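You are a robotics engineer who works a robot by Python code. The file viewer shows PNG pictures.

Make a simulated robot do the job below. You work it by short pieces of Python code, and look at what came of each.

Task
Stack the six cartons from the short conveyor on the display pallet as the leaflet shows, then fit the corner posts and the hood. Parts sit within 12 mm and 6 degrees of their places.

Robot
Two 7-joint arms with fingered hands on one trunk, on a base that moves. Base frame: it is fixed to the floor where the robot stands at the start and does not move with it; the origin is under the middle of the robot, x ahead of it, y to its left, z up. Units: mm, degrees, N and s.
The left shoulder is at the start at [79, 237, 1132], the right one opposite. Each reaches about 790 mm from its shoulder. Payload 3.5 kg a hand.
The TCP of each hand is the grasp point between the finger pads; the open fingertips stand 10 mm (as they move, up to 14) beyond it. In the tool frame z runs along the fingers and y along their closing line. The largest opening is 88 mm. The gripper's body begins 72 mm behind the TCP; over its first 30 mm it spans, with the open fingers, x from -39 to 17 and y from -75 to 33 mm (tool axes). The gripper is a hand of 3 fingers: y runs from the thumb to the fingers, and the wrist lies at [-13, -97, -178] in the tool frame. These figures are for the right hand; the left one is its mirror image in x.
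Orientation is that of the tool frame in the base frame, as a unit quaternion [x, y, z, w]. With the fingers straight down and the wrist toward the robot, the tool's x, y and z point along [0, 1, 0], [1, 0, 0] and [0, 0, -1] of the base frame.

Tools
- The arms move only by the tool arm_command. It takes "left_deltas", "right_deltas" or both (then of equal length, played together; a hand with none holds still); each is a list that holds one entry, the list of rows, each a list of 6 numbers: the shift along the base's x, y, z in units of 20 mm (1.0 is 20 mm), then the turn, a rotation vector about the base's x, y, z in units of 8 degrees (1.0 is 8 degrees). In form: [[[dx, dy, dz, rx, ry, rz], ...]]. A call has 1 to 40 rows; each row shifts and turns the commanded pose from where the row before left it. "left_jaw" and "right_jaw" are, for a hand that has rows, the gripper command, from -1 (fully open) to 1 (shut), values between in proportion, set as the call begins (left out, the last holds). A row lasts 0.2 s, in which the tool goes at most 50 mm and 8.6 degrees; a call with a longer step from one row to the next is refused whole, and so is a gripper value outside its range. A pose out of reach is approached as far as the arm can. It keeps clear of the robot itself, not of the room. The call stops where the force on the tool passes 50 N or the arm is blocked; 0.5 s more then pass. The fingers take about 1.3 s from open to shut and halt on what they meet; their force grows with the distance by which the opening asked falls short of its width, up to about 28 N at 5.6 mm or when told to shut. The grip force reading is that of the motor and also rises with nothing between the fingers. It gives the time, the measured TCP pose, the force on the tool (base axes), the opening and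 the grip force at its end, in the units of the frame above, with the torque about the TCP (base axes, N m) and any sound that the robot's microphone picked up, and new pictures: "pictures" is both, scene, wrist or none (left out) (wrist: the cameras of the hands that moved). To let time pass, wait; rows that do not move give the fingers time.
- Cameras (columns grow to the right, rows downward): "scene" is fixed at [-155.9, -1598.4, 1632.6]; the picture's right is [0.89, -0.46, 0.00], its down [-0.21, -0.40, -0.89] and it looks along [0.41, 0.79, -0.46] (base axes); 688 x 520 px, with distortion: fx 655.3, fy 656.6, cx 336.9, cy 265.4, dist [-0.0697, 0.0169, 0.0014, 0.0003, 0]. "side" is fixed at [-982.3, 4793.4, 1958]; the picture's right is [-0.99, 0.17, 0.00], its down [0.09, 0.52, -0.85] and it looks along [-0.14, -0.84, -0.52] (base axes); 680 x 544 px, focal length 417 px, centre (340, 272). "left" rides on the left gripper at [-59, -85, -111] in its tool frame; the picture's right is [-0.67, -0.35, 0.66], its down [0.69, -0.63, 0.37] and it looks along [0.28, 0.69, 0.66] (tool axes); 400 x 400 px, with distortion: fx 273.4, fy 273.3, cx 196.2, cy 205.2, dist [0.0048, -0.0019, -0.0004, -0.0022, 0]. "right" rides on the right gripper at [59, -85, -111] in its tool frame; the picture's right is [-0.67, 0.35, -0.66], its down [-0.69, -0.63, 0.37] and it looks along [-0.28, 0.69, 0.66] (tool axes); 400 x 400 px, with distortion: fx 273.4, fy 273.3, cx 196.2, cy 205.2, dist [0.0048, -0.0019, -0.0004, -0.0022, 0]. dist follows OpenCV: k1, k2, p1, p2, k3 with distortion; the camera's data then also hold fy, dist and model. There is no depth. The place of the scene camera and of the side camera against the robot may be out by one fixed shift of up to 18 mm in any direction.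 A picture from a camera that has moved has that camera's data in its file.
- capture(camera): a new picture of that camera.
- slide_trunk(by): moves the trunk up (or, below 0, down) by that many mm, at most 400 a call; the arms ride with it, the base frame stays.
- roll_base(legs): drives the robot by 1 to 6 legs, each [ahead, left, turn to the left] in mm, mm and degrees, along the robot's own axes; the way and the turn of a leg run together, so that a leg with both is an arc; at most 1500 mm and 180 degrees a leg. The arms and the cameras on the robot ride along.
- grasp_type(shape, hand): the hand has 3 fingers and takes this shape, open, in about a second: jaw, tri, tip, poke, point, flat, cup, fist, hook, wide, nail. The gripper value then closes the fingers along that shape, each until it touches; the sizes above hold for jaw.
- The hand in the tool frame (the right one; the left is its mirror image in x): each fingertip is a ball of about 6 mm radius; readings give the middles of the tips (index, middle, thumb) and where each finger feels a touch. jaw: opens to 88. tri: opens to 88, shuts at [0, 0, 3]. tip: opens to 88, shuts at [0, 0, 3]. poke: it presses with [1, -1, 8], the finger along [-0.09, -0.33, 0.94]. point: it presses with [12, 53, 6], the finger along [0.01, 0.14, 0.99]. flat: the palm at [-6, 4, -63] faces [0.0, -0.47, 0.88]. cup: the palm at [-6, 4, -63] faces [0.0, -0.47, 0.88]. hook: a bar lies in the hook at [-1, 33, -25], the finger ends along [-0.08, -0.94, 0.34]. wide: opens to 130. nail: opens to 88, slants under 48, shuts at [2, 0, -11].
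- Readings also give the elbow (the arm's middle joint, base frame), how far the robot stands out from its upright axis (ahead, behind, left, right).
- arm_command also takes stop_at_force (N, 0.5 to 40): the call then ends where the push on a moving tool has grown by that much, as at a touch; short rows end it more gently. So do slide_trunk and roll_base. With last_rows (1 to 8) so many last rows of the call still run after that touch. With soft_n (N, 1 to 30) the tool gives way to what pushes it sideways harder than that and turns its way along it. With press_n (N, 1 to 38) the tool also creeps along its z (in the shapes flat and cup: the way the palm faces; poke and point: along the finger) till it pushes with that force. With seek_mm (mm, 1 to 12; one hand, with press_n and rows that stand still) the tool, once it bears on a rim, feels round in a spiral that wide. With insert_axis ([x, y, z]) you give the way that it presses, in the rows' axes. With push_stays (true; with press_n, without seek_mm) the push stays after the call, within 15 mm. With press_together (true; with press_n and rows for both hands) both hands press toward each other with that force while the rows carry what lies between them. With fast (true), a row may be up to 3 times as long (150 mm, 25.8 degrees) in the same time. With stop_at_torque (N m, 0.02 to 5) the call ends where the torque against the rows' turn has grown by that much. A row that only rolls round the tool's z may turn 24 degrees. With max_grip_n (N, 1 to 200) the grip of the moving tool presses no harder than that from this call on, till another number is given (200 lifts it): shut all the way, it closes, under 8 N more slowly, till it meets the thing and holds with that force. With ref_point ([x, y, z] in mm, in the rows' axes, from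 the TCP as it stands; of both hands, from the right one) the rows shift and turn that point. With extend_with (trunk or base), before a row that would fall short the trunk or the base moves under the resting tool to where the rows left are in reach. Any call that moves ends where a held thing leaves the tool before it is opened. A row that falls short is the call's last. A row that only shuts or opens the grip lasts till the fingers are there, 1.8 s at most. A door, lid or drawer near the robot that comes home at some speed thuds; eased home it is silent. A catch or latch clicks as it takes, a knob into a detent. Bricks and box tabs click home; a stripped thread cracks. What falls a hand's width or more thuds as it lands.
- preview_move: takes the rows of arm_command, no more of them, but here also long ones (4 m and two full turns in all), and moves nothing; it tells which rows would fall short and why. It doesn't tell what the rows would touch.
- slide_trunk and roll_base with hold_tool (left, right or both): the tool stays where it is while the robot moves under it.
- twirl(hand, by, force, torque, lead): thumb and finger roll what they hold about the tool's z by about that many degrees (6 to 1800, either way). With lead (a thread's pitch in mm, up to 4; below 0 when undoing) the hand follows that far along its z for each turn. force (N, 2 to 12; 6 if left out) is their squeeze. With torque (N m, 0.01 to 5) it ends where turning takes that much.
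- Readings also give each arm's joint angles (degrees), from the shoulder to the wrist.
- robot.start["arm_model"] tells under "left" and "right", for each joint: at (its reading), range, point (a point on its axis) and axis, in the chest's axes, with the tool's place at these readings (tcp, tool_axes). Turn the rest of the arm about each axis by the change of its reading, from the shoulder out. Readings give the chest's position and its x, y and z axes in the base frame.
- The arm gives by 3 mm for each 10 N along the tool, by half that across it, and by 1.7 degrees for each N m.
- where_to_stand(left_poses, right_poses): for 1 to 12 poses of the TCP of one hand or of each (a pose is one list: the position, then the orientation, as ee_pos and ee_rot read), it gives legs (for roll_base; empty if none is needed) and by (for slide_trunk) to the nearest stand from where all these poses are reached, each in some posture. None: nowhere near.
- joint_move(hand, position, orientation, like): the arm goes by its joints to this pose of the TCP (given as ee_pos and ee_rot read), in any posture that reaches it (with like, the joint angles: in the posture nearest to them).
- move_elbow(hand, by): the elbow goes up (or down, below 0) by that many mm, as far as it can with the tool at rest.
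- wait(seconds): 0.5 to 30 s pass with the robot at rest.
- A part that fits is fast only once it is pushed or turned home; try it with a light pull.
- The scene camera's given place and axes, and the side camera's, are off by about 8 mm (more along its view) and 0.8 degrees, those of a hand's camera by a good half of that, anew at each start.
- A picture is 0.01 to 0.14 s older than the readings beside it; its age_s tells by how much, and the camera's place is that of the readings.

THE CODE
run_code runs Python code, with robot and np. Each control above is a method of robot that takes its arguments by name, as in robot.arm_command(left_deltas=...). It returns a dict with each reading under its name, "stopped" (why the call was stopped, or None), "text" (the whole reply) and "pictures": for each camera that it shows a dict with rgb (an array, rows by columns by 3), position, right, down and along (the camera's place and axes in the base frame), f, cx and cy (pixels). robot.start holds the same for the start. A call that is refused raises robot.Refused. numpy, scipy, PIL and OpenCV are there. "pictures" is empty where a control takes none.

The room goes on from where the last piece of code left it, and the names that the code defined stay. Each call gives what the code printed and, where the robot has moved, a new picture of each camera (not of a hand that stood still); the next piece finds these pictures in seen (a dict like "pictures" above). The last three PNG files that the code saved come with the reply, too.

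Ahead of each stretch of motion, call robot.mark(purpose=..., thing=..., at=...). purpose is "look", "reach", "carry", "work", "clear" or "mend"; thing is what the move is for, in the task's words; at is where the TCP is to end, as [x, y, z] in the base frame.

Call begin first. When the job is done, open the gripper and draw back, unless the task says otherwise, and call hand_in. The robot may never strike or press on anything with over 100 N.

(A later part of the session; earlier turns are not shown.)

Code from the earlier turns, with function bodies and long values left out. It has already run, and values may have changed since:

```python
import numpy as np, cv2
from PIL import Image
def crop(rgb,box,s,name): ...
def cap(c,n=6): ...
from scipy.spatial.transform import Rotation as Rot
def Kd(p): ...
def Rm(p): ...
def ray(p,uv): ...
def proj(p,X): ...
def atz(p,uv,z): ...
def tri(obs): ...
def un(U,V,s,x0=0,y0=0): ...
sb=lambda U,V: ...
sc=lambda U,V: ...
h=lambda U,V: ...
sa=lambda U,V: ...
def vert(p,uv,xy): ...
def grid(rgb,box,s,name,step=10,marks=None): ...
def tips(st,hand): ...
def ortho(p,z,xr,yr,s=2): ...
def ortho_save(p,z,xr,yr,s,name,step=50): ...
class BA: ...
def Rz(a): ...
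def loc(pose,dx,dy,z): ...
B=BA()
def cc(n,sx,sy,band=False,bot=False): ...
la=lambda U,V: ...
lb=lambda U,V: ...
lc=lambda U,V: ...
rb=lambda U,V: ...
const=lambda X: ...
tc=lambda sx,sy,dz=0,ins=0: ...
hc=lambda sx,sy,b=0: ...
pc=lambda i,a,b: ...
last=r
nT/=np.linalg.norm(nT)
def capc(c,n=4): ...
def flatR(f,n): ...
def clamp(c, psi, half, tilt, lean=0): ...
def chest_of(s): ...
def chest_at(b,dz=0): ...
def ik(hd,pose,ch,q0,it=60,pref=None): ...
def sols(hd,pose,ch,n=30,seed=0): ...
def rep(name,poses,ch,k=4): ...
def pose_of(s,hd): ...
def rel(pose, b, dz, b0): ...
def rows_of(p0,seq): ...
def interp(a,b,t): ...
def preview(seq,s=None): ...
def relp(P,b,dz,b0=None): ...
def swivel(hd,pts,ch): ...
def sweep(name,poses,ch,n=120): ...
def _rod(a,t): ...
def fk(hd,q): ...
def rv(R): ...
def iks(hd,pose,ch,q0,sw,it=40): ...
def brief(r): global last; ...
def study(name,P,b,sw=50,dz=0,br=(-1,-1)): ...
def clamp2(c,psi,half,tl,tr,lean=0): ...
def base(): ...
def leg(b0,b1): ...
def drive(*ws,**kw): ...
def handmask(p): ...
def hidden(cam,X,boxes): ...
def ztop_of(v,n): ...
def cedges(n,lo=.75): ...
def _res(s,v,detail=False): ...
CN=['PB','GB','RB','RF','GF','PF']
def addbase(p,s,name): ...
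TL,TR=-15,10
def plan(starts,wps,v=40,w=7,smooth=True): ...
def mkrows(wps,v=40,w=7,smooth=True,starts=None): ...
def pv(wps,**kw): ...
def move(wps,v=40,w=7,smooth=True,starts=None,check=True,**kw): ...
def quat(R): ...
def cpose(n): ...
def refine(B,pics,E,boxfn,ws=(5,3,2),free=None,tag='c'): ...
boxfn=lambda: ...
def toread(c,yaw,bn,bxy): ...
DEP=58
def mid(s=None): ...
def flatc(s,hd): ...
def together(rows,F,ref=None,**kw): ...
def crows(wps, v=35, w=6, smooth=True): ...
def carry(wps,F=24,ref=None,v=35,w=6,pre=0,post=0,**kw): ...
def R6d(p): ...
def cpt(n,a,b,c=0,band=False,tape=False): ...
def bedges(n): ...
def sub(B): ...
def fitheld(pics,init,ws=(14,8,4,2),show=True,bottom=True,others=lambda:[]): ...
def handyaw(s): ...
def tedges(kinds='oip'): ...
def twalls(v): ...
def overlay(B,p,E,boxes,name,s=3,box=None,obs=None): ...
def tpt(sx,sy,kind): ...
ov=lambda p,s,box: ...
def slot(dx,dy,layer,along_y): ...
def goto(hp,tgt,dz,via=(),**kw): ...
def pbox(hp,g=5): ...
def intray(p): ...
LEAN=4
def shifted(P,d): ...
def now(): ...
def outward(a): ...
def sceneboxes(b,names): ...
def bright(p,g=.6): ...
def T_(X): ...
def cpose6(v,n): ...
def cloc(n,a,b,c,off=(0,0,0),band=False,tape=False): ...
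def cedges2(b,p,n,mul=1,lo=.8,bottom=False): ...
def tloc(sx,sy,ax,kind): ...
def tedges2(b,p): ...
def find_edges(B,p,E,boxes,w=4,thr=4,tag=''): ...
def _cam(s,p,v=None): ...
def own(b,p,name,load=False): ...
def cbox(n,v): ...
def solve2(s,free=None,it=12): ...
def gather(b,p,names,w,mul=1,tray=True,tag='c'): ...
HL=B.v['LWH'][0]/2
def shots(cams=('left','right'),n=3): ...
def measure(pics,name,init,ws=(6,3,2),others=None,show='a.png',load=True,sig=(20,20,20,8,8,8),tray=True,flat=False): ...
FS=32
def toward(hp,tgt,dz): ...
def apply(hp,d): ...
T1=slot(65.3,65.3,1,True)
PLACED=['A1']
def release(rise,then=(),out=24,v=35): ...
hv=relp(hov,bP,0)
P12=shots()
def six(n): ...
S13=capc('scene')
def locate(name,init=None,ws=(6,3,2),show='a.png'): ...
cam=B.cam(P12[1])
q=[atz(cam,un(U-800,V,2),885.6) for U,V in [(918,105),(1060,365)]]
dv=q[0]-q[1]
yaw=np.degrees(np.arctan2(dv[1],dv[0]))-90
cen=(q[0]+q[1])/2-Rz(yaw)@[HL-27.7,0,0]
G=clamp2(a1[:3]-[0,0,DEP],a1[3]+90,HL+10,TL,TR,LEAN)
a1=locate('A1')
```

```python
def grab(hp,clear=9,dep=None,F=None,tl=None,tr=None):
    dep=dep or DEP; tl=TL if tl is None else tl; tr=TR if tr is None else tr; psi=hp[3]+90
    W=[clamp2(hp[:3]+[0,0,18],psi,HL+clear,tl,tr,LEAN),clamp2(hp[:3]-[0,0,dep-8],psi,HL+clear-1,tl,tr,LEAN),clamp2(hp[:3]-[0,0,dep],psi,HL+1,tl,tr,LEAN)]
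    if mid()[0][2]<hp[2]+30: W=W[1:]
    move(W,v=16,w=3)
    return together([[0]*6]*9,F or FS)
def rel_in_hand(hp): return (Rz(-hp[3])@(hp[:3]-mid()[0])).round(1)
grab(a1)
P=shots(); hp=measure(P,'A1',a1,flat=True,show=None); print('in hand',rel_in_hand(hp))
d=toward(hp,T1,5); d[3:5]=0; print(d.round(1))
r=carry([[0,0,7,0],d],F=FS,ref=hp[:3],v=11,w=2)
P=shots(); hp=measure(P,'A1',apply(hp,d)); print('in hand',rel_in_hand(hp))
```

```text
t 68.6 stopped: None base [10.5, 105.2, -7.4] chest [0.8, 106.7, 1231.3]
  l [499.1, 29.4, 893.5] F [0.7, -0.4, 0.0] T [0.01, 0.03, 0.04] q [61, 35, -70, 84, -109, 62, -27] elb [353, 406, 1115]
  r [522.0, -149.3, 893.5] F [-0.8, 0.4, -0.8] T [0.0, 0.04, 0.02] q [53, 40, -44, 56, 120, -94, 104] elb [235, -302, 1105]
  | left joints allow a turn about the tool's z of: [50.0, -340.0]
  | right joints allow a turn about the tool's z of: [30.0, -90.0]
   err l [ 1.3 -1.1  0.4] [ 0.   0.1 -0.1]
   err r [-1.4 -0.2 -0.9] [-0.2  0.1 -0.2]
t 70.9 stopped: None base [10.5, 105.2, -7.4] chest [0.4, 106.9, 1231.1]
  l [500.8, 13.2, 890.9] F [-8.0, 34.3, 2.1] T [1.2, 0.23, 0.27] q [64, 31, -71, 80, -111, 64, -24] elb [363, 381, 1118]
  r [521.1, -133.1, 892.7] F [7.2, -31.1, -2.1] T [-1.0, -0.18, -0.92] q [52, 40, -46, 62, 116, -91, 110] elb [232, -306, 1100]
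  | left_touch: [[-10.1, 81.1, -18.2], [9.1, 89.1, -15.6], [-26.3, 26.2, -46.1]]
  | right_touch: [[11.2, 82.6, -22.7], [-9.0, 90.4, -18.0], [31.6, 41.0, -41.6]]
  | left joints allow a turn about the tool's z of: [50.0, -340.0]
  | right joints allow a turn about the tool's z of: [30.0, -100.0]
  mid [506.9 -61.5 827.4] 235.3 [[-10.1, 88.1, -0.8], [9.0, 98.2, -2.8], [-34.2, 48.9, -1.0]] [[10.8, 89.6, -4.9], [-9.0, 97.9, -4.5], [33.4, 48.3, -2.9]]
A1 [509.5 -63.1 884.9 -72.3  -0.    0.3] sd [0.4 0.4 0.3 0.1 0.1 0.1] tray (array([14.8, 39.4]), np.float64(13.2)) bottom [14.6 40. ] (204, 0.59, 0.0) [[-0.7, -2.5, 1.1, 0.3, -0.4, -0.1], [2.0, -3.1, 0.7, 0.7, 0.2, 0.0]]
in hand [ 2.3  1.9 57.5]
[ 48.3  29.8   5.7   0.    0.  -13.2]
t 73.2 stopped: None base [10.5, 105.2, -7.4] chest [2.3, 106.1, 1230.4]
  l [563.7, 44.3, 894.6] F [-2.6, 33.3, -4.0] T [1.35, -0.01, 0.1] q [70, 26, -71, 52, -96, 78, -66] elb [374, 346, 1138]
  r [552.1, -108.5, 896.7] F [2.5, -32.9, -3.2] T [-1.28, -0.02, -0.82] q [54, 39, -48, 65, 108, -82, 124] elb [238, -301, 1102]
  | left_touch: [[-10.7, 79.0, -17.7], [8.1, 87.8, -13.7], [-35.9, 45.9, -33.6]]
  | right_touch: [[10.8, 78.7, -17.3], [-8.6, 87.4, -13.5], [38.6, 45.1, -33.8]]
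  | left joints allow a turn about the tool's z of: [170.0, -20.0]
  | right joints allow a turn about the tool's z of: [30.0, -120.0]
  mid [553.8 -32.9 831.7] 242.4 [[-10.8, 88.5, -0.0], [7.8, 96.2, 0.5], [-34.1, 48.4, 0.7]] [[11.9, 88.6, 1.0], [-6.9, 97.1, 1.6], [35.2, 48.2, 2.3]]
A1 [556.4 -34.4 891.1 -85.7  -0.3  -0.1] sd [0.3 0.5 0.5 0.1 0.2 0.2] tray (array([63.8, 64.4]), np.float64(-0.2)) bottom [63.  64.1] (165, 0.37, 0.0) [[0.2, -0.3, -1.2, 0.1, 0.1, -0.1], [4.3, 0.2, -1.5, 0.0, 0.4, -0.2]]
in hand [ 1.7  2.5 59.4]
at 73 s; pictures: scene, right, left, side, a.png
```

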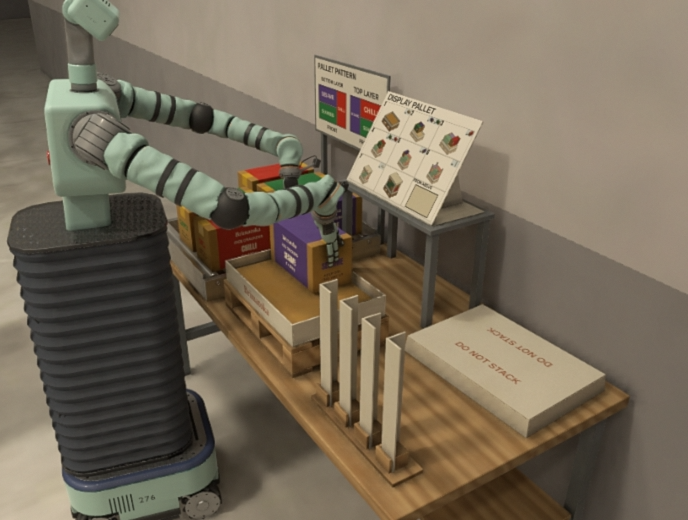

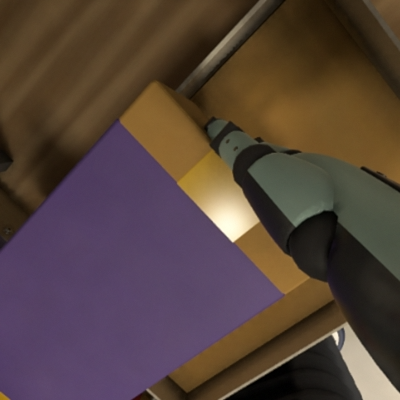

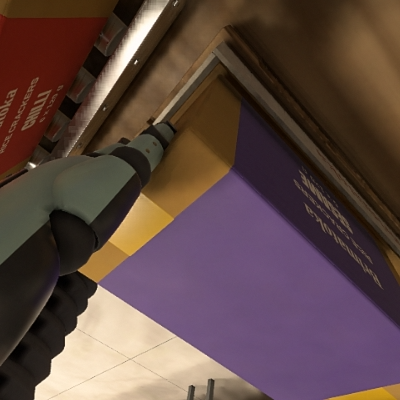

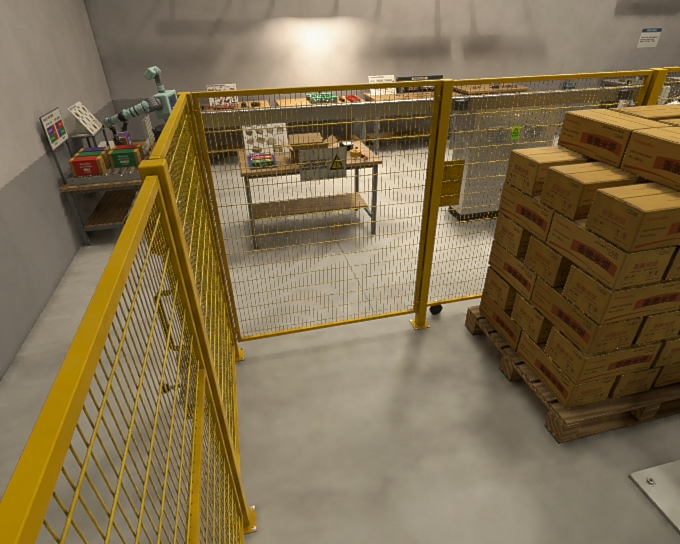

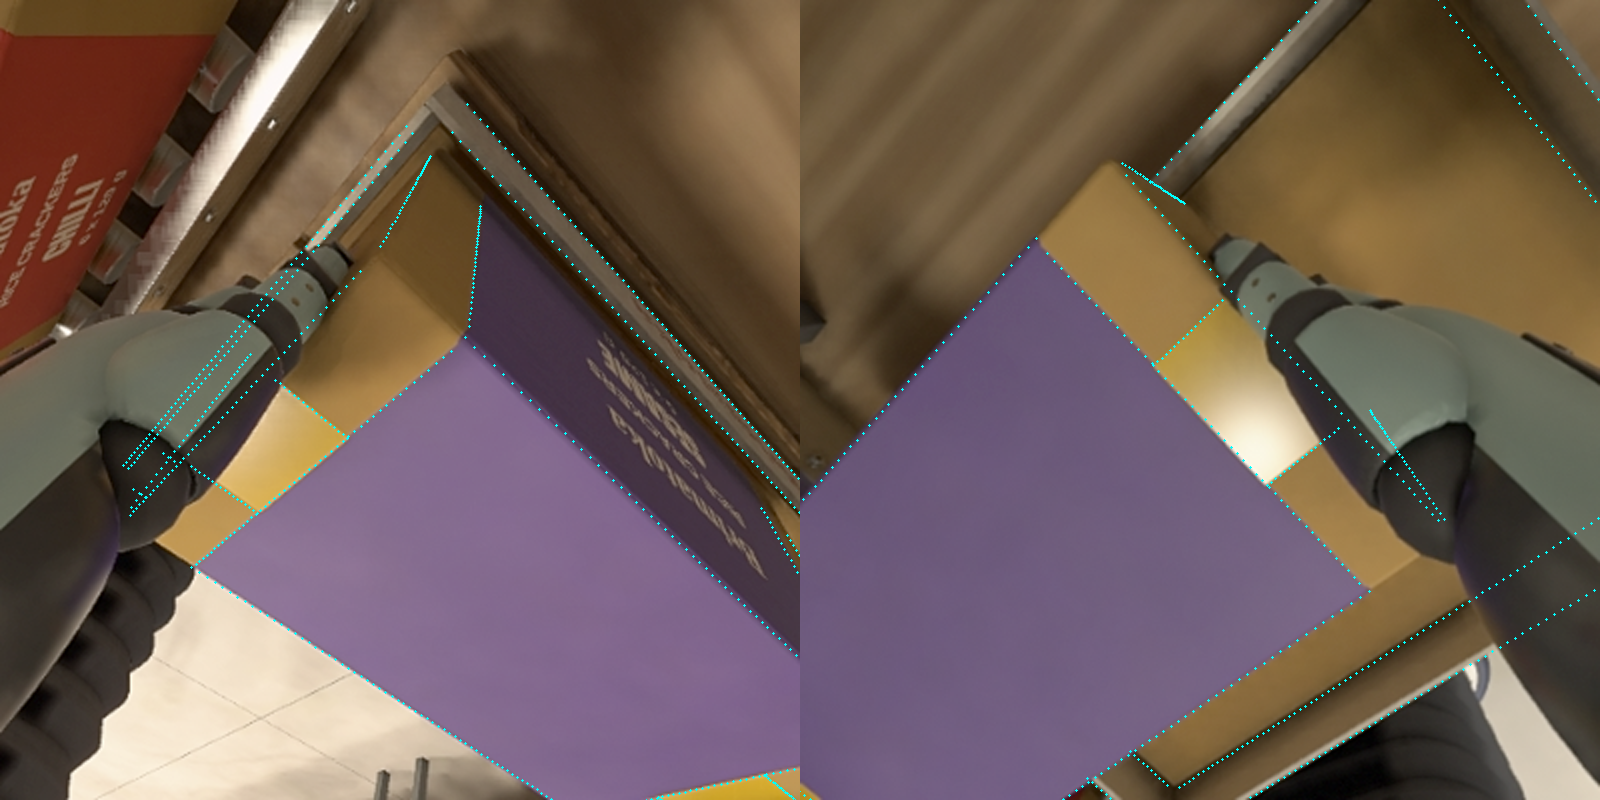

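```python
def setdown(hp,tgt,extra=1.5):
    d=toward(hp,tgt,0); d[:2]=(tgt[:2]-(hp[:3]+R6d(hp)@[0,0,-70])[:2]) if np.abs(d[3:5]).max()<.7 else d[:2]
    if np.abs(d[3:5]).max()<.7: d[3:5]=0
    print('set',d.round(1))
    carry([np.r_[d[:2],min(d[2]+3,0),d[3:]],d+[0,0,-extra,0,0,0]],F=FS,ref=hp[:3],v=3,w=.7); return apply(hp,d)
def unclamp(out=38):
    N=now(); y=handyaw(last); ax=np.array([-np.sin(np.radians(y)),np.cos(np.radians(y)),0]); o=outward(out); W={}
    for h_,sg in (('left',1),('right',-1)): W[h_]=(N[h_][0]+o[h_],Rot.from_rotvec(ax*np.radians(3.3)*sg).as_matrix()@N[h_][1])
    rows,_=mkrows([W],v=9,smooth=False); r=robot.arm_command(**rows); brief(r); print('  mid',mid()[0].round(1),round(mid()[1],1)); return r
hp=setdown(hp,T1)
robot.mark(purpose='clear',thing='sesame carton (purple)',at=(np.array(last['right_ee_pos'])+outward(25)['right']).round().tolist())
unclamp()
P=shots(); a1=measure(P,'A1',np.r_[hp[:2],885.6,hp[3:]],flat=True,load=False)
for h_ in ('left','right'): R=pose_of(last,h_)[1]; print(h_,'lean',np.degrees(np.arcsin((R@nT)[2])).round(1))
```

```text
set [ 1.8  1.2 -5.5  0.   0.   0.2]
t 74.8 stopped: None base [10.5, 105.2, -7.4] chest [-0.7, 107.4, 1230.5]
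  l [565.8, 45.8, 889.7] F [-2.5, 31.5, 2.6] T [1.61, -0.09, -0.01] q [70, 25, -72, 50, -96, 78, -68] elb [368, 339, 1138]
  r [552.7, -105.5, 891.7] F [1.2, -31.7, -0.1] T [-1.38, -0.16, -0.81] q [54, 38, -48, 63, 108, -81, 122] elb [240, -291, 1101]
  | left_touch: [[-9.4, 79.4, -18.2], [9.4, 88.5, -14.6], [-29.8, 25.7, -44.5]]
  | right_touch: [[9.0, 79.3, -17.1], [-9.7, 88.1, -13.4], [36.2, 44.8, -35.6]]
  | left joints allow a turn about the tool's z of: [170.0, -10.0]
  | right joints allow a turn about the tool's z of: [30.0, -110.0]
  mid [555.7 -30.5 826.9] 241.1 [[-9.2, 88.0, 0.9], [10.2, 97.1, 0.3], [-33.3, 49.5, 0.6]] [[9.0, 88.0, 1.2], [-10.4, 97.2, 1.2], [32.8, 47.9, 1.5]]
t 76.4 stopped: None base [10.5, 105.2, -7.4] chest [0.9, 108.4, 1230.6]
  l [559.1, 70.9, 891.3] F [0.2, 0.5, -0.1] T [-0.05, 0.03, 0.05] q [68, 30, -72, 57, -96, 77, -66] elb [372, 368, 1136]
  r [555.2, -127.6, 892.2] F [0.2, 0.6, 1.0] T [0.01, 0.0, 0.01] q [54, 38, -46, 59, 111, -84, 117] elb [241, -295, 1102]
  | left joints allow a turn about the tool's z of: [180.0, -20.0]
  | right joints allow a turn about the tool's z of: [30.0, -110.0]
  mid [554.2 -28.6 827.9] 288.5
A1 [555.  -31.3 885.1 -84.5  -0.1  -0.1] sd [0.2 0.2 0.3 0.1 0.1 0.1] tray (array([62.7, 67.6]), np.float64(1.0)) bottom [62.5 67.4] (180, 0.33, 0.0) [[0.2, -0.3, 1.2, -0.0, 0.0, 0.1], [0.9, 0.8, -0.4, 0.0, -0.0, -0.0]]
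left lean 0.7
right lean 0.8
at 76 s; pictures: scene, right, left, side, a.png
```

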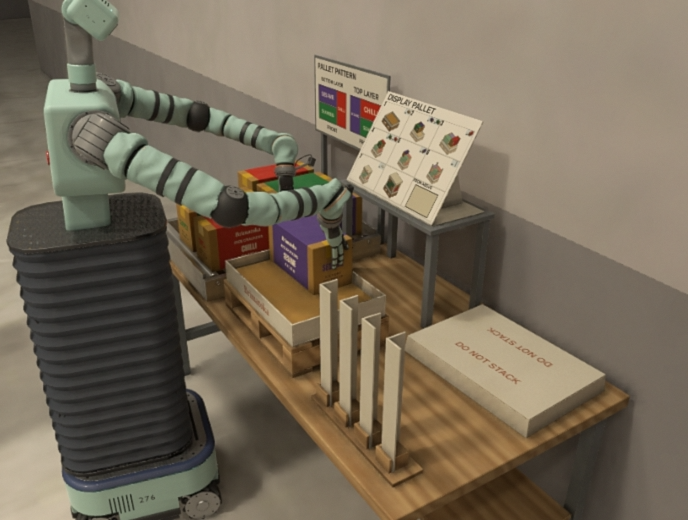

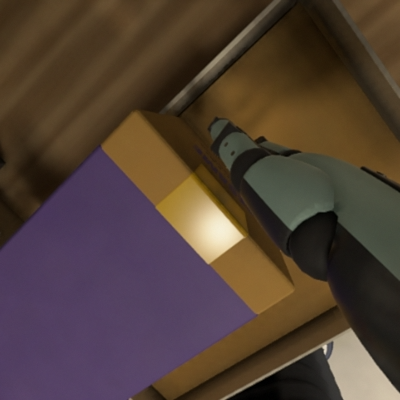

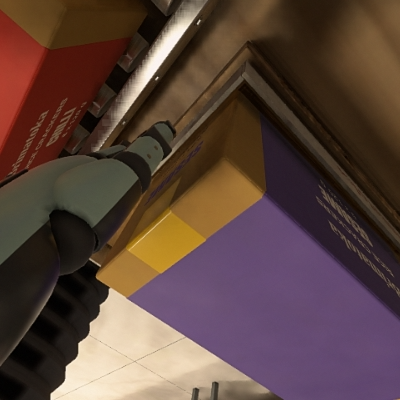

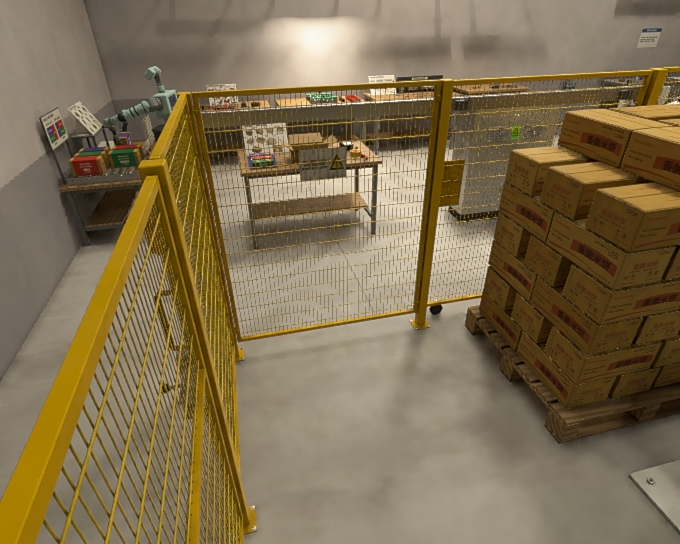

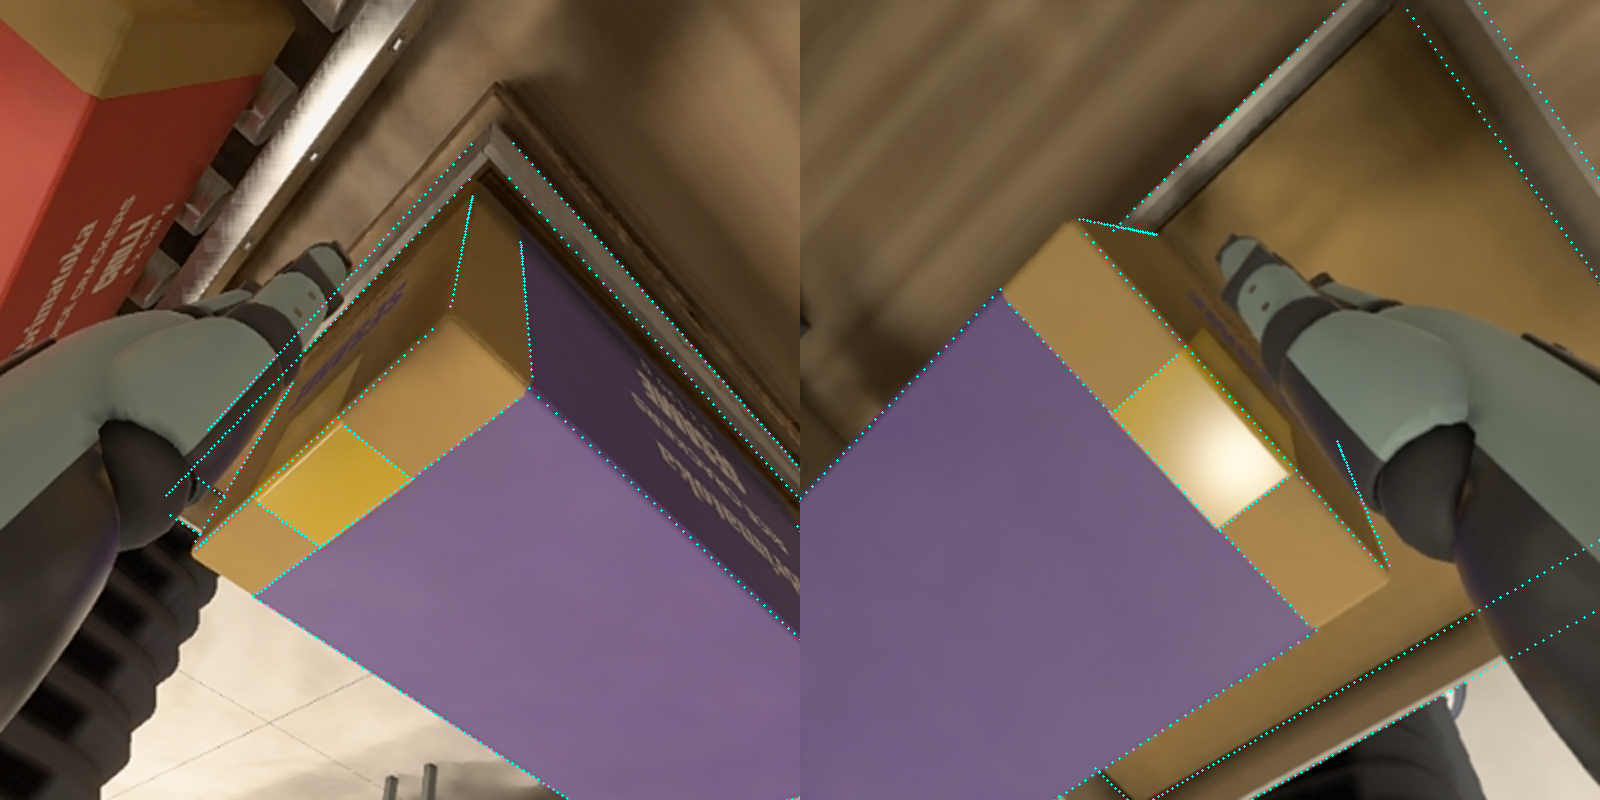

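```python
B.par('A1',np.r_[a1[:2],a1[3]])
def leave_to(n,bP,rise,zh=100):
    c,yaw=cpose(n); hov=clamp2(c+[0,0,zh],yaw+90,HL+10,TL,TR,LEAN); hv=relp(hov,np.array(bP,float),0)
    robot.mark(purpose='clear',thing='placed carton',at=hv['right'][0].round().tolist())
    move([shifted(now(),[0,0,rise]),hv],v=32,w=6); return hov
hov=leave_to('GF',(-10,189,55),115,108)
robot.mark(purpose='reach',thing='seaweed carton (green), near row',at=hov['right'][0].round().tolist())
P12=shots()
r=drive((-10,189,55))
a1=measure(P12+shots(['scene']),'A1',six('A1'),load=False,flat=True,show='b.png')
g=locate('GF'); print(mid())
```

```text
t 79.5 stopped: None base [10.5, 105.2, -7.4] chest [-0.3, 106.2, 1231.2]
  l [385.5, -89.2, 1010.8] F [0.1, 0.4, 0.5] T [0.02, 0.01, 0.02] q [76, 23, -72, 106, -137, 73, 31] elb [378, 317, 1167]
  r [464.8, -267.8, 1010.0] F [-1.3, 0.0, -0.4] T [0.02, -0.04, 0.0] q [58, 58, -42, 59, 144, -121, 100] elb [208, -369, 1172]
  | left joints allow a turn about the tool's z of: [70.0, -160.0]
  | right joints allow a turn about the tool's z of: [30.0, -90.0]
   err l [-0.6 -3.4  1.5] [ 0.  -0.1 -0.2]
   err r [-0.9  0.6 -0.5] [-0.2 -0.4 -0.2]
t 82.8 stopped: None base [-10.2, 189.1, 54.1] chest [-14.9, 181.4, 1231.9]
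  l [339.6, 430.7, 1009.7] F [0.1, 0.7, -0.2] T [0.02, 0.02, -0.03] q [76, 23, -72, 105, -136, 73, 31] elb [-22, 619, 1167]
  r [535.4, 414.6, 1010.0] F [-0.3, -0.2, -0.2] T [0.01, 0.03, 0.0] q [58, 58, -42, 59, 144, -121, 100] elb [500, 139, 1174]
A1 [554.9 -30.6 885.9 -84.9   0.2  -0.2] sd [0.3 0.3 0.3 0.1 0.1 0.1] tray (array([62.7, 68.3]), np.float64(0.6)) bottom [63.2 67.9] (430, 0.4, 0.0) [[-1.3, -0.2, -2.3, -0.1, 0.2, 0.2], [0.5, 0.4, -1.8, 0.3, -0.4, 0.1]]
GF [436.2 424.2 836.5   4.4  -0.1  -0. ] was [432.9 423.5 835.6   4.4   0.    0. ] (206, 0.26, 0.0) [[0.1, -0.1, 0.6, -0.0, -0.0, -0.0], [-0.3, 0.1, -0.2, 0.0, 0.0, 0.0]]
(array([437.79906609, 419.9017128 , 943.73165549]), np.float64(278.4621723280023))
at 83 s; pictures: scene, right, left, side, b.png, a.png
```

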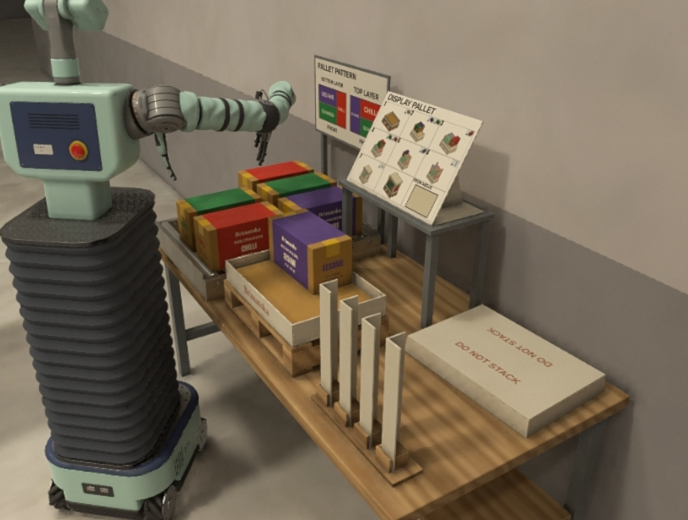

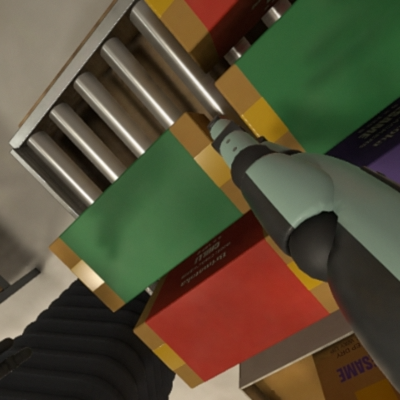

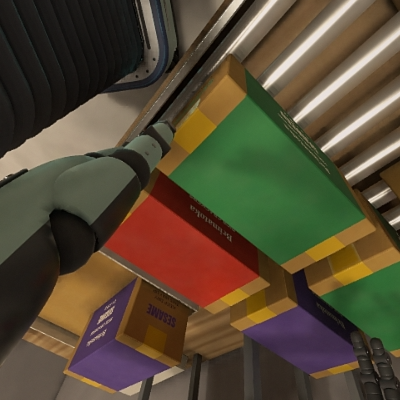

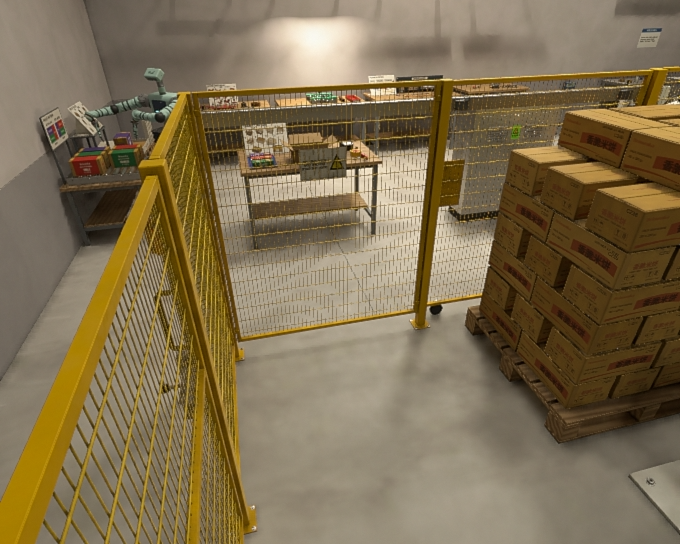

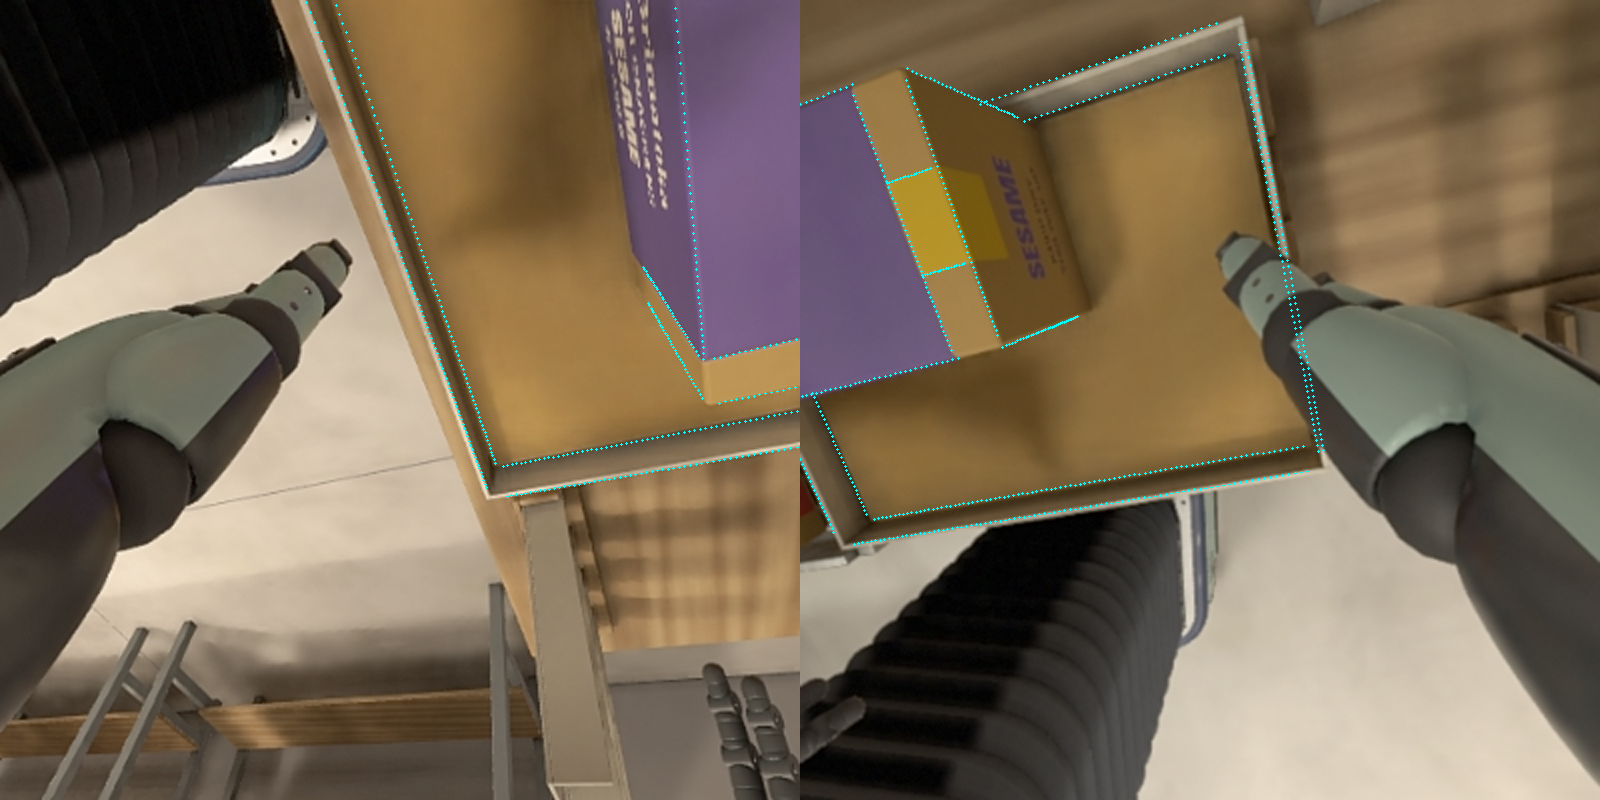

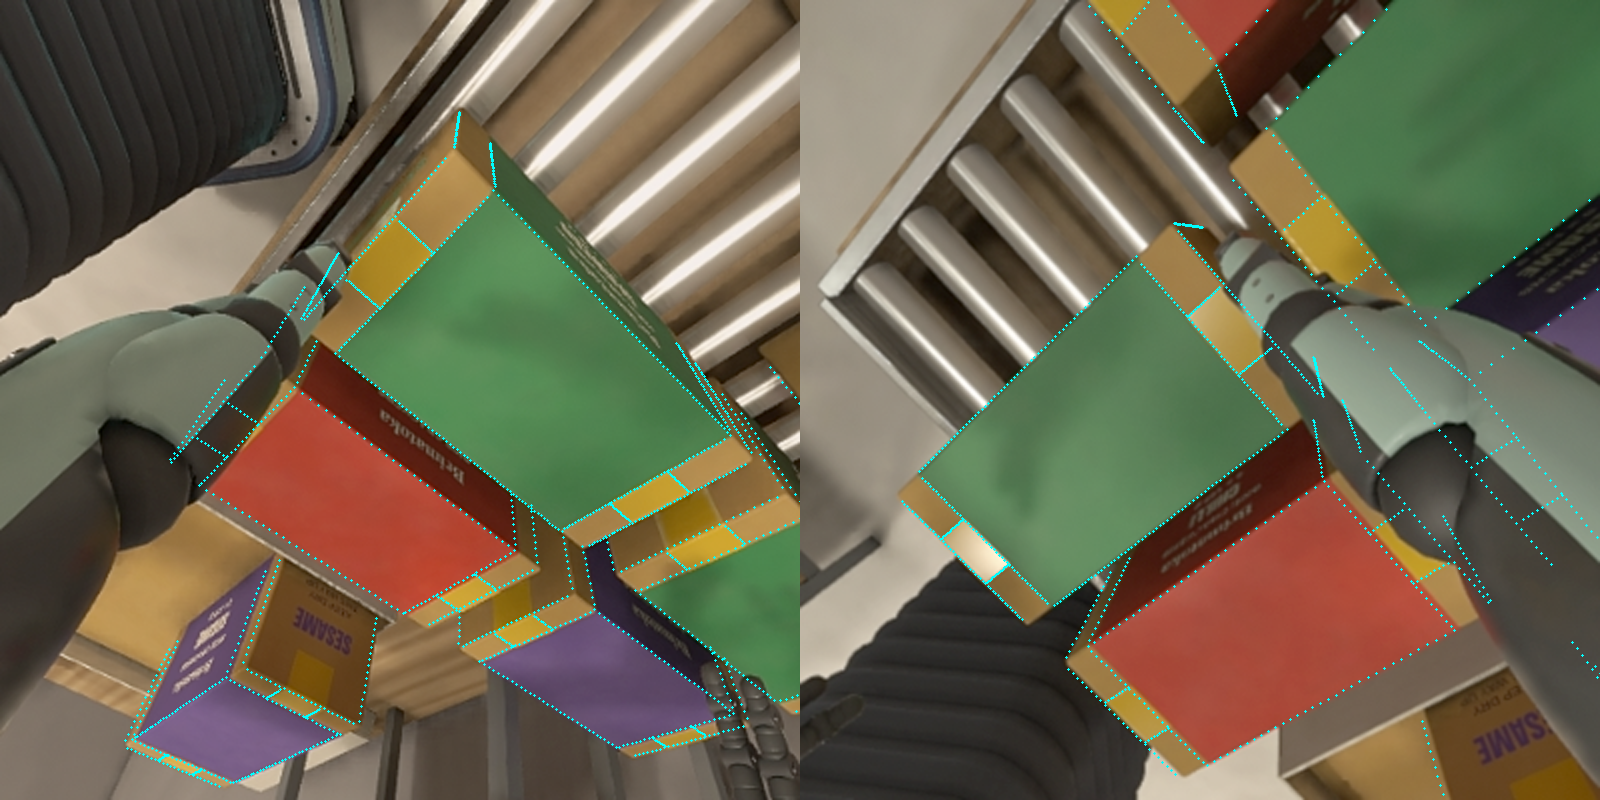

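```python
B.par('A1',np.r_[a1[:2],a1[3]])
grab(g,clear=5.5)
robot.mark(purpose='carry',thing='seaweed carton (green), bottom layer front left',at=[432,-120,890])
r=carry([[0,0,170,0]],F=FS,v=20)
P=shots(); CN.remove('GF')
hp=measure(P,'h',g+[0,0,168,0,0,0],others=[],tray=False,load=False); print('in hand',rel_in_hand(hp))
for b in [(-5,200,-20),(0,170,-16),(0,230,-22)]: study('place%s'%(b,),clamp2(slot(-66,65,1,True)[:3]-[0,0,58],4.5,121,TL,TR),b,70,br=(1,-1))
```

```text
t 86.3 stopped: None base [-10.2, 189.1, 54.1] chest [-15.8, 182.4, 1230.7]
  l [345.3, 436.9, 845.4] F [-0.6, 0.6, 0.7] T [-0.03, 0.01, -0.01] q [60, 15, -81, 87, -145, 56, 28] elb [-35, 575, 1074]
  r [525.2, 421.2, 847.1] F [0.6, -0.4, -0.3] T [0.03, 0.01, -0.02] q [54, 39, -42, 30, 125, -107, 72] elb [456, 202, 1103]
  | left joints allow a turn about the tool's z of: [50.0, -150.0]
  | right joints allow a turn about the tool's z of: [10.0, -40.0]
   err l [-0.3  2.   1.3] [-0.   0.1  0.1]
   err r [-1.2  1.8  1.7] [0.  0.2 0. ]
t 88.6 stopped: None base [-10.2, 189.1, 54.0] chest [-15.8, 183.3, 1230.3]
  l [363.6, 433.7, 843.9] F [-35.1, 0.7, 1.4] T [0.1, 1.11, 0.18] q [63, 11, -81, 80, -141, 58, 25] elb [-11, 562, 1078]
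  r [509.6, 422.8, 848.3] F [34.5, 2.2, -3.9] T [0.08, -1.17, -0.9] q [48, 44, -42, 48, 123, -102, 81] elb [463, 163, 1093]
  | left_touch: [[-8.5, 81.0, -20.4], [10.0, 90.8, -15.9], [-26.0, 27.0, -47.1]]
  | right_touch: [[10.5, 82.5, -20.8], [-8.7, 91.2, -18.4], [35.2, 43.1, -40.3]]
  | left joints allow a turn about the tool's z of: [60.0, -130.0]
  | right joints allow a turn about the tool's z of: [30.0, -60.0]
  mid [437.  424.3 781.7] 234.2 [[-9.0, 87.7, -3.0], [10.1, 97.3, -3.1], [-34.2, 49.2, -2.7]] [[10.2, 88.7, -3.1], [-9.6, 97.0, -4.6], [32.9, 49.4, -2.4]]
t 91.4 stopped: None base [-10.2, 189.1, 54.1] chest [-13.8, 182.8, 1231.1]
  l [358.8, 433.8, 1012.9] F [-32.3, -2.5, -4.4] T [0.01, 1.15, 0.08] q [79, 19, -72, 98, -133, 75, 28] elb [-3, 609, 1178]
  r [513.5, 422.1, 1015.7] F [33.2, 2.4, -4.3] T [0.08, -1.29, -0.75] q [57, 61, -44, 70, 142, -116, 105] elb [502, 126, 1176]
  | left_touch: [[-8.7, 78.9, -18.8], [9.6, 87.2, -14.0], [-26.4, 26.8, -45.2]]
  | right_touch: [[8.6, 79.4, -17.5], [-9.4, 88.2, -13.6], [36.2, 45.5, -33.8]]
  | left joints allow a turn about the tool's z of: [80.0, -140.0]
  | right joints allow a turn about the tool's z of: [30.0, -100.0]
  mid [436.6 424.2 950.2] 243.7 [[-9.0, 87.2, -0.1], [9.9, 97.1, -0.1], [-34.0, 49.8, 0.9]] [[8.6, 87.5, 2.1], [-8.8, 96.6, 0.6], [33.3, 50.4, 2.8]]
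h [ 437.6  422.1 1006.1    4.6   -0.1    0.1] sd [0.6 0.6 0.6 0.1 0.2 0.1] tray (array([-18.9, 528.8]), np.float64(0.2)) bottom [-19.2 528.6] (113, 0.59, 0.0) [[-1.7, -1.3, -0.4, -0.0, 0.0, 0.0], [1.4, -1.5, -0.8, -0.1, -0.0, -0.1]]
in hand [ 0.9 -2.1 55.9]
place(-5, 200, -20)
    l [56, 32, -61, 85, -122, 76, -30] m41  elb [378, 419, 1086] wr [460, 145, 1057]
    r [50, 43, -47, 71, 113, -88, 114] m51  elb [105, -255, 1095] wr [388, -233, 1056]
place(0, 170, -16)
    l [55, 32, -61, 86, -122, 77, -33] m41  elb [366, 415, 1085] wr [460, 145, 1057]
    r [44, 47, -44, 81, 109, -86, 121] m50  elb [109, -293, 1087] wr [389, -233, 1056]
place(0, 230, -22)
    l [57, 30, -62, 83, -122, 74, -27] m41  elb [391, 422, 1088] wr [461, 145, 1057]
    r [52, 41, -47, 64, 115, -90, 109] m48  elb [105, -224, 1100] wr [388, -233, 1056]
at 91 s; pictures: scene, right, left, side, a.png
```

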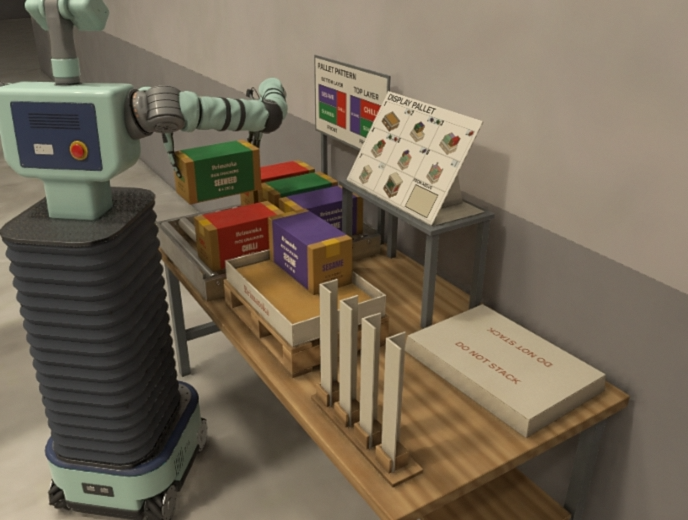

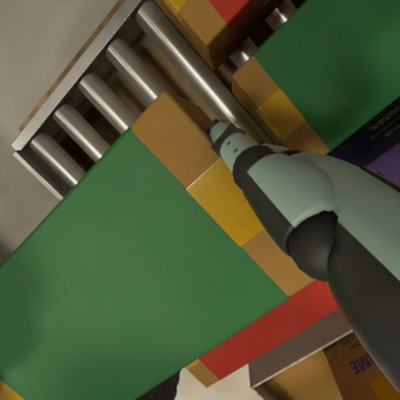

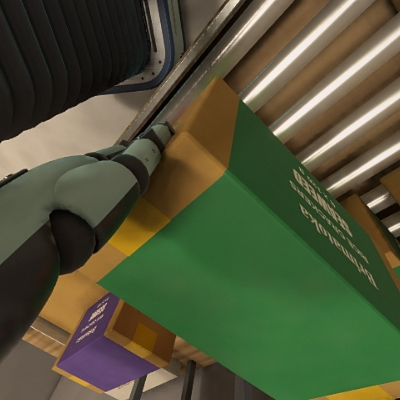

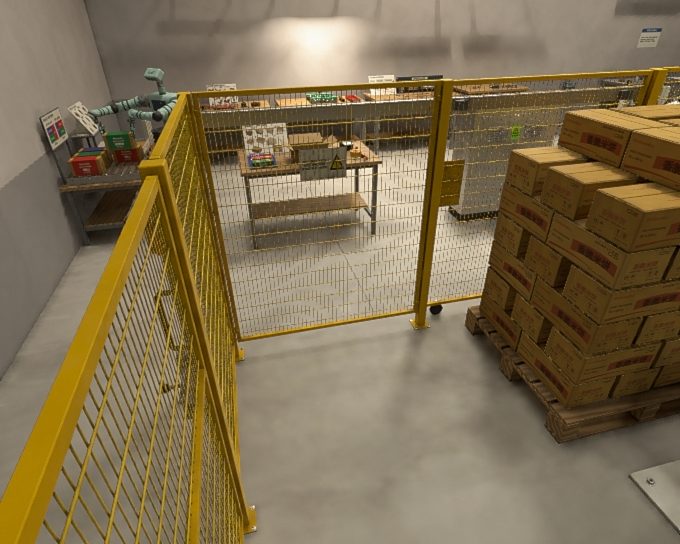

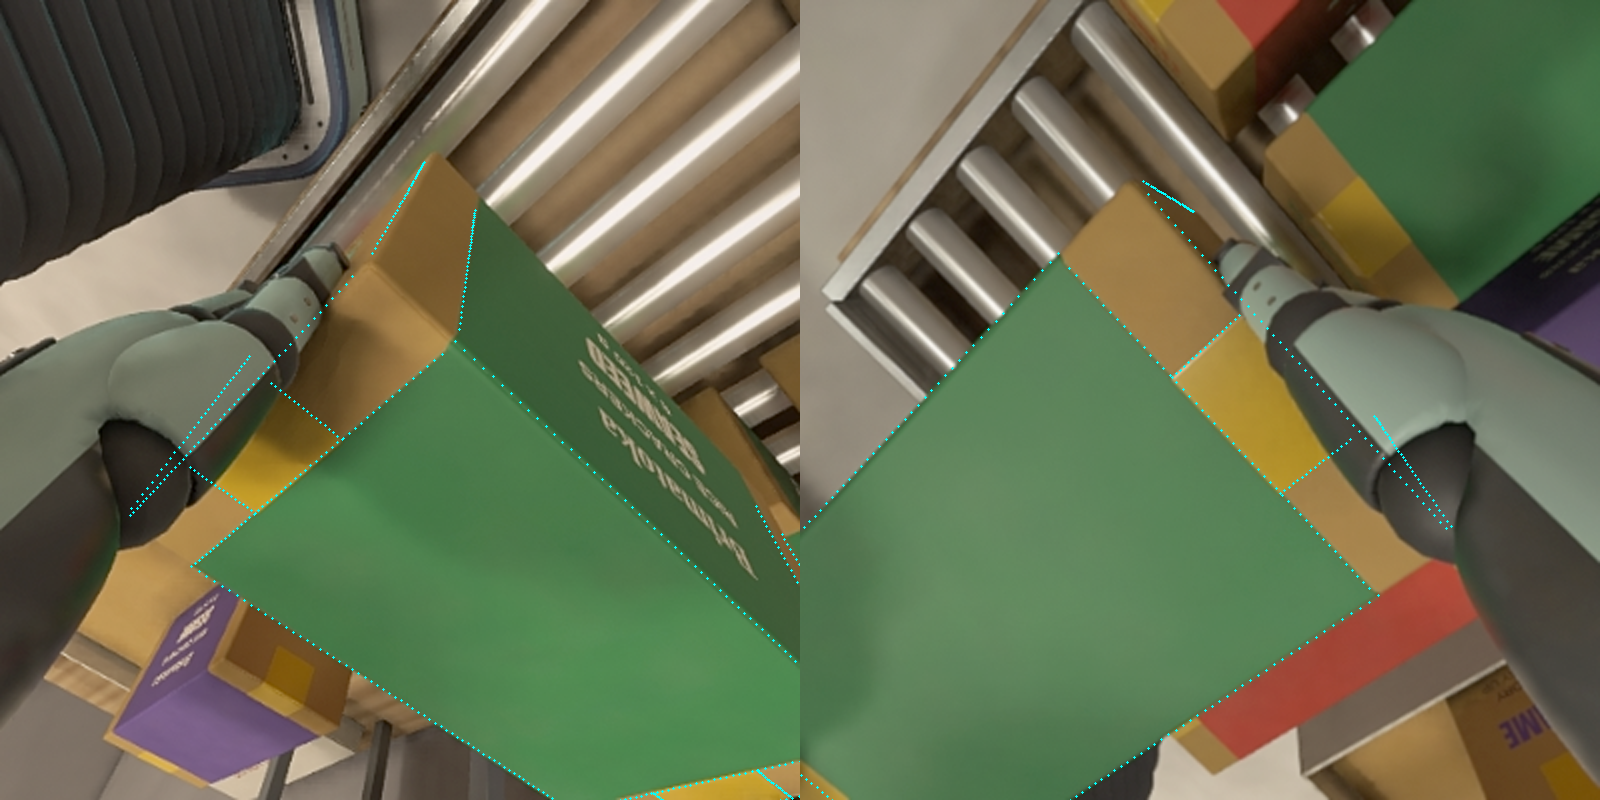

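```python
r=carry([[0,0,45,0]],F=FS,v=16)
m0=mid()[0]; ih=rel_in_hand(hp+[0,0,45,0,0,0]); dy0=hp[3]-handyaw(last)
def guess(ih,dy0,roll=(0,0)): y=handyaw(last)+dy0; return np.r_[mid()[0]+Rz(y)@ih,y,roll]
r=drive((0,225,-20))
P=shots(); hp=measure(P,'h',guess(ih,dy0),ws=(10,6,3,2)); print('in hand',rel_in_hand(hp),flatc(last,'left'),flatc(last,'right'))
```

```text
t 92.9 stopped: None base [-10.2, 189.1, 54.1] chest [-13.8, 182.8, 1231.1]
  l [360.1, 431.9, 1058.0] F [-32.0, -2.4, -4.7] T [0.03, 1.34, -0.08] q [84, 21, -68, 100, -129, 79, 28] elb [1, 612, 1204]
  r [512.8, 422.3, 1061.1] F [32.4, 2.2, -3.9] T [0.07, -1.44, -0.65] q [62, 64, -46, 71, 148, -120, 110] elb [508, 124, 1201]
  | left_touch: [[-10.1, 79.2, -18.4], [9.1, 88.0, -14.4], [-30.4, 27.3, -44.4]]
  | right_touch: [[10.6, 80.3, -18.4], [-9.3, 88.4, -15.4], [35.3, 44.5, -36.3]]
  | left joints allow a turn about the tool's z of: [80.0, -140.0]
  | right joints allow a turn about the tool's z of: [20.0, -100.0]
  mid [436.7 423.4 995.5] 242.2 [[-10.2, 87.4, 0.7], [9.0, 96.9, 0.3], [-33.2, 48.6, 0.7]] [[10.4, 87.2, 1.7], [-8.3, 98.0, -0.7], [33.8, 48.8, -0.3]]
t 108.8 stopped: None base [-2.2, 226.9, -19.9] chest [-9.4, 227.9, 1231.7]
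  l [331.1, -66.9, 1058.8] F [-9.8, 30.3, -2.2] T [1.34, 0.4, -0.21] q [84, 21, -68, 99, -128, 79, 27] elb [404, 327, 1206]
  r [362.9, -215.0, 1060.9] F [10.2, -30.4, -5.4] T [-1.61, -0.52, -0.38] q [62, 64, -46, 72, 148, -120, 109] elb [73, -291, 1203]
  | left_touch: [[-10.4, 79.2, -18.3], [9.0, 87.4, -13.5], [-26.5, 26.3, -45.9]]
  | right_touch: [[9.1, 79.7, -18.0], [-9.3, 88.0, -14.2], [29.4, 42.2, -36.9]]
h [ 337.6 -142.5 1056.5  -70.     1.3   -0.1] sd [0.7 0.7 0.6 0.1 0.2 0.1] tray (array([-162.7,  -26.3]), np.float64(15.5)) bottom [-159.7  -25.8] (168, 0.48, 0.0) [[-4.7, -1.4, -5.1, 0.4, -0.1, -0.1], [-0.9, 5.3, -3.8, -0.0, -0.5, -0.2]]
in hand [-1.8 -6.  60.4] [[-10.2, 87.4, 0.7], [8.8, 97.2, 1.4], [-28.8, 50.5, -0.2]] [[8.1, 87.6, 1.9], [-8.8, 97.3, 1.4], [29.3, 50.1, -1.1]]
at 109 s; pictures: scene, right, left, side, a.png
```

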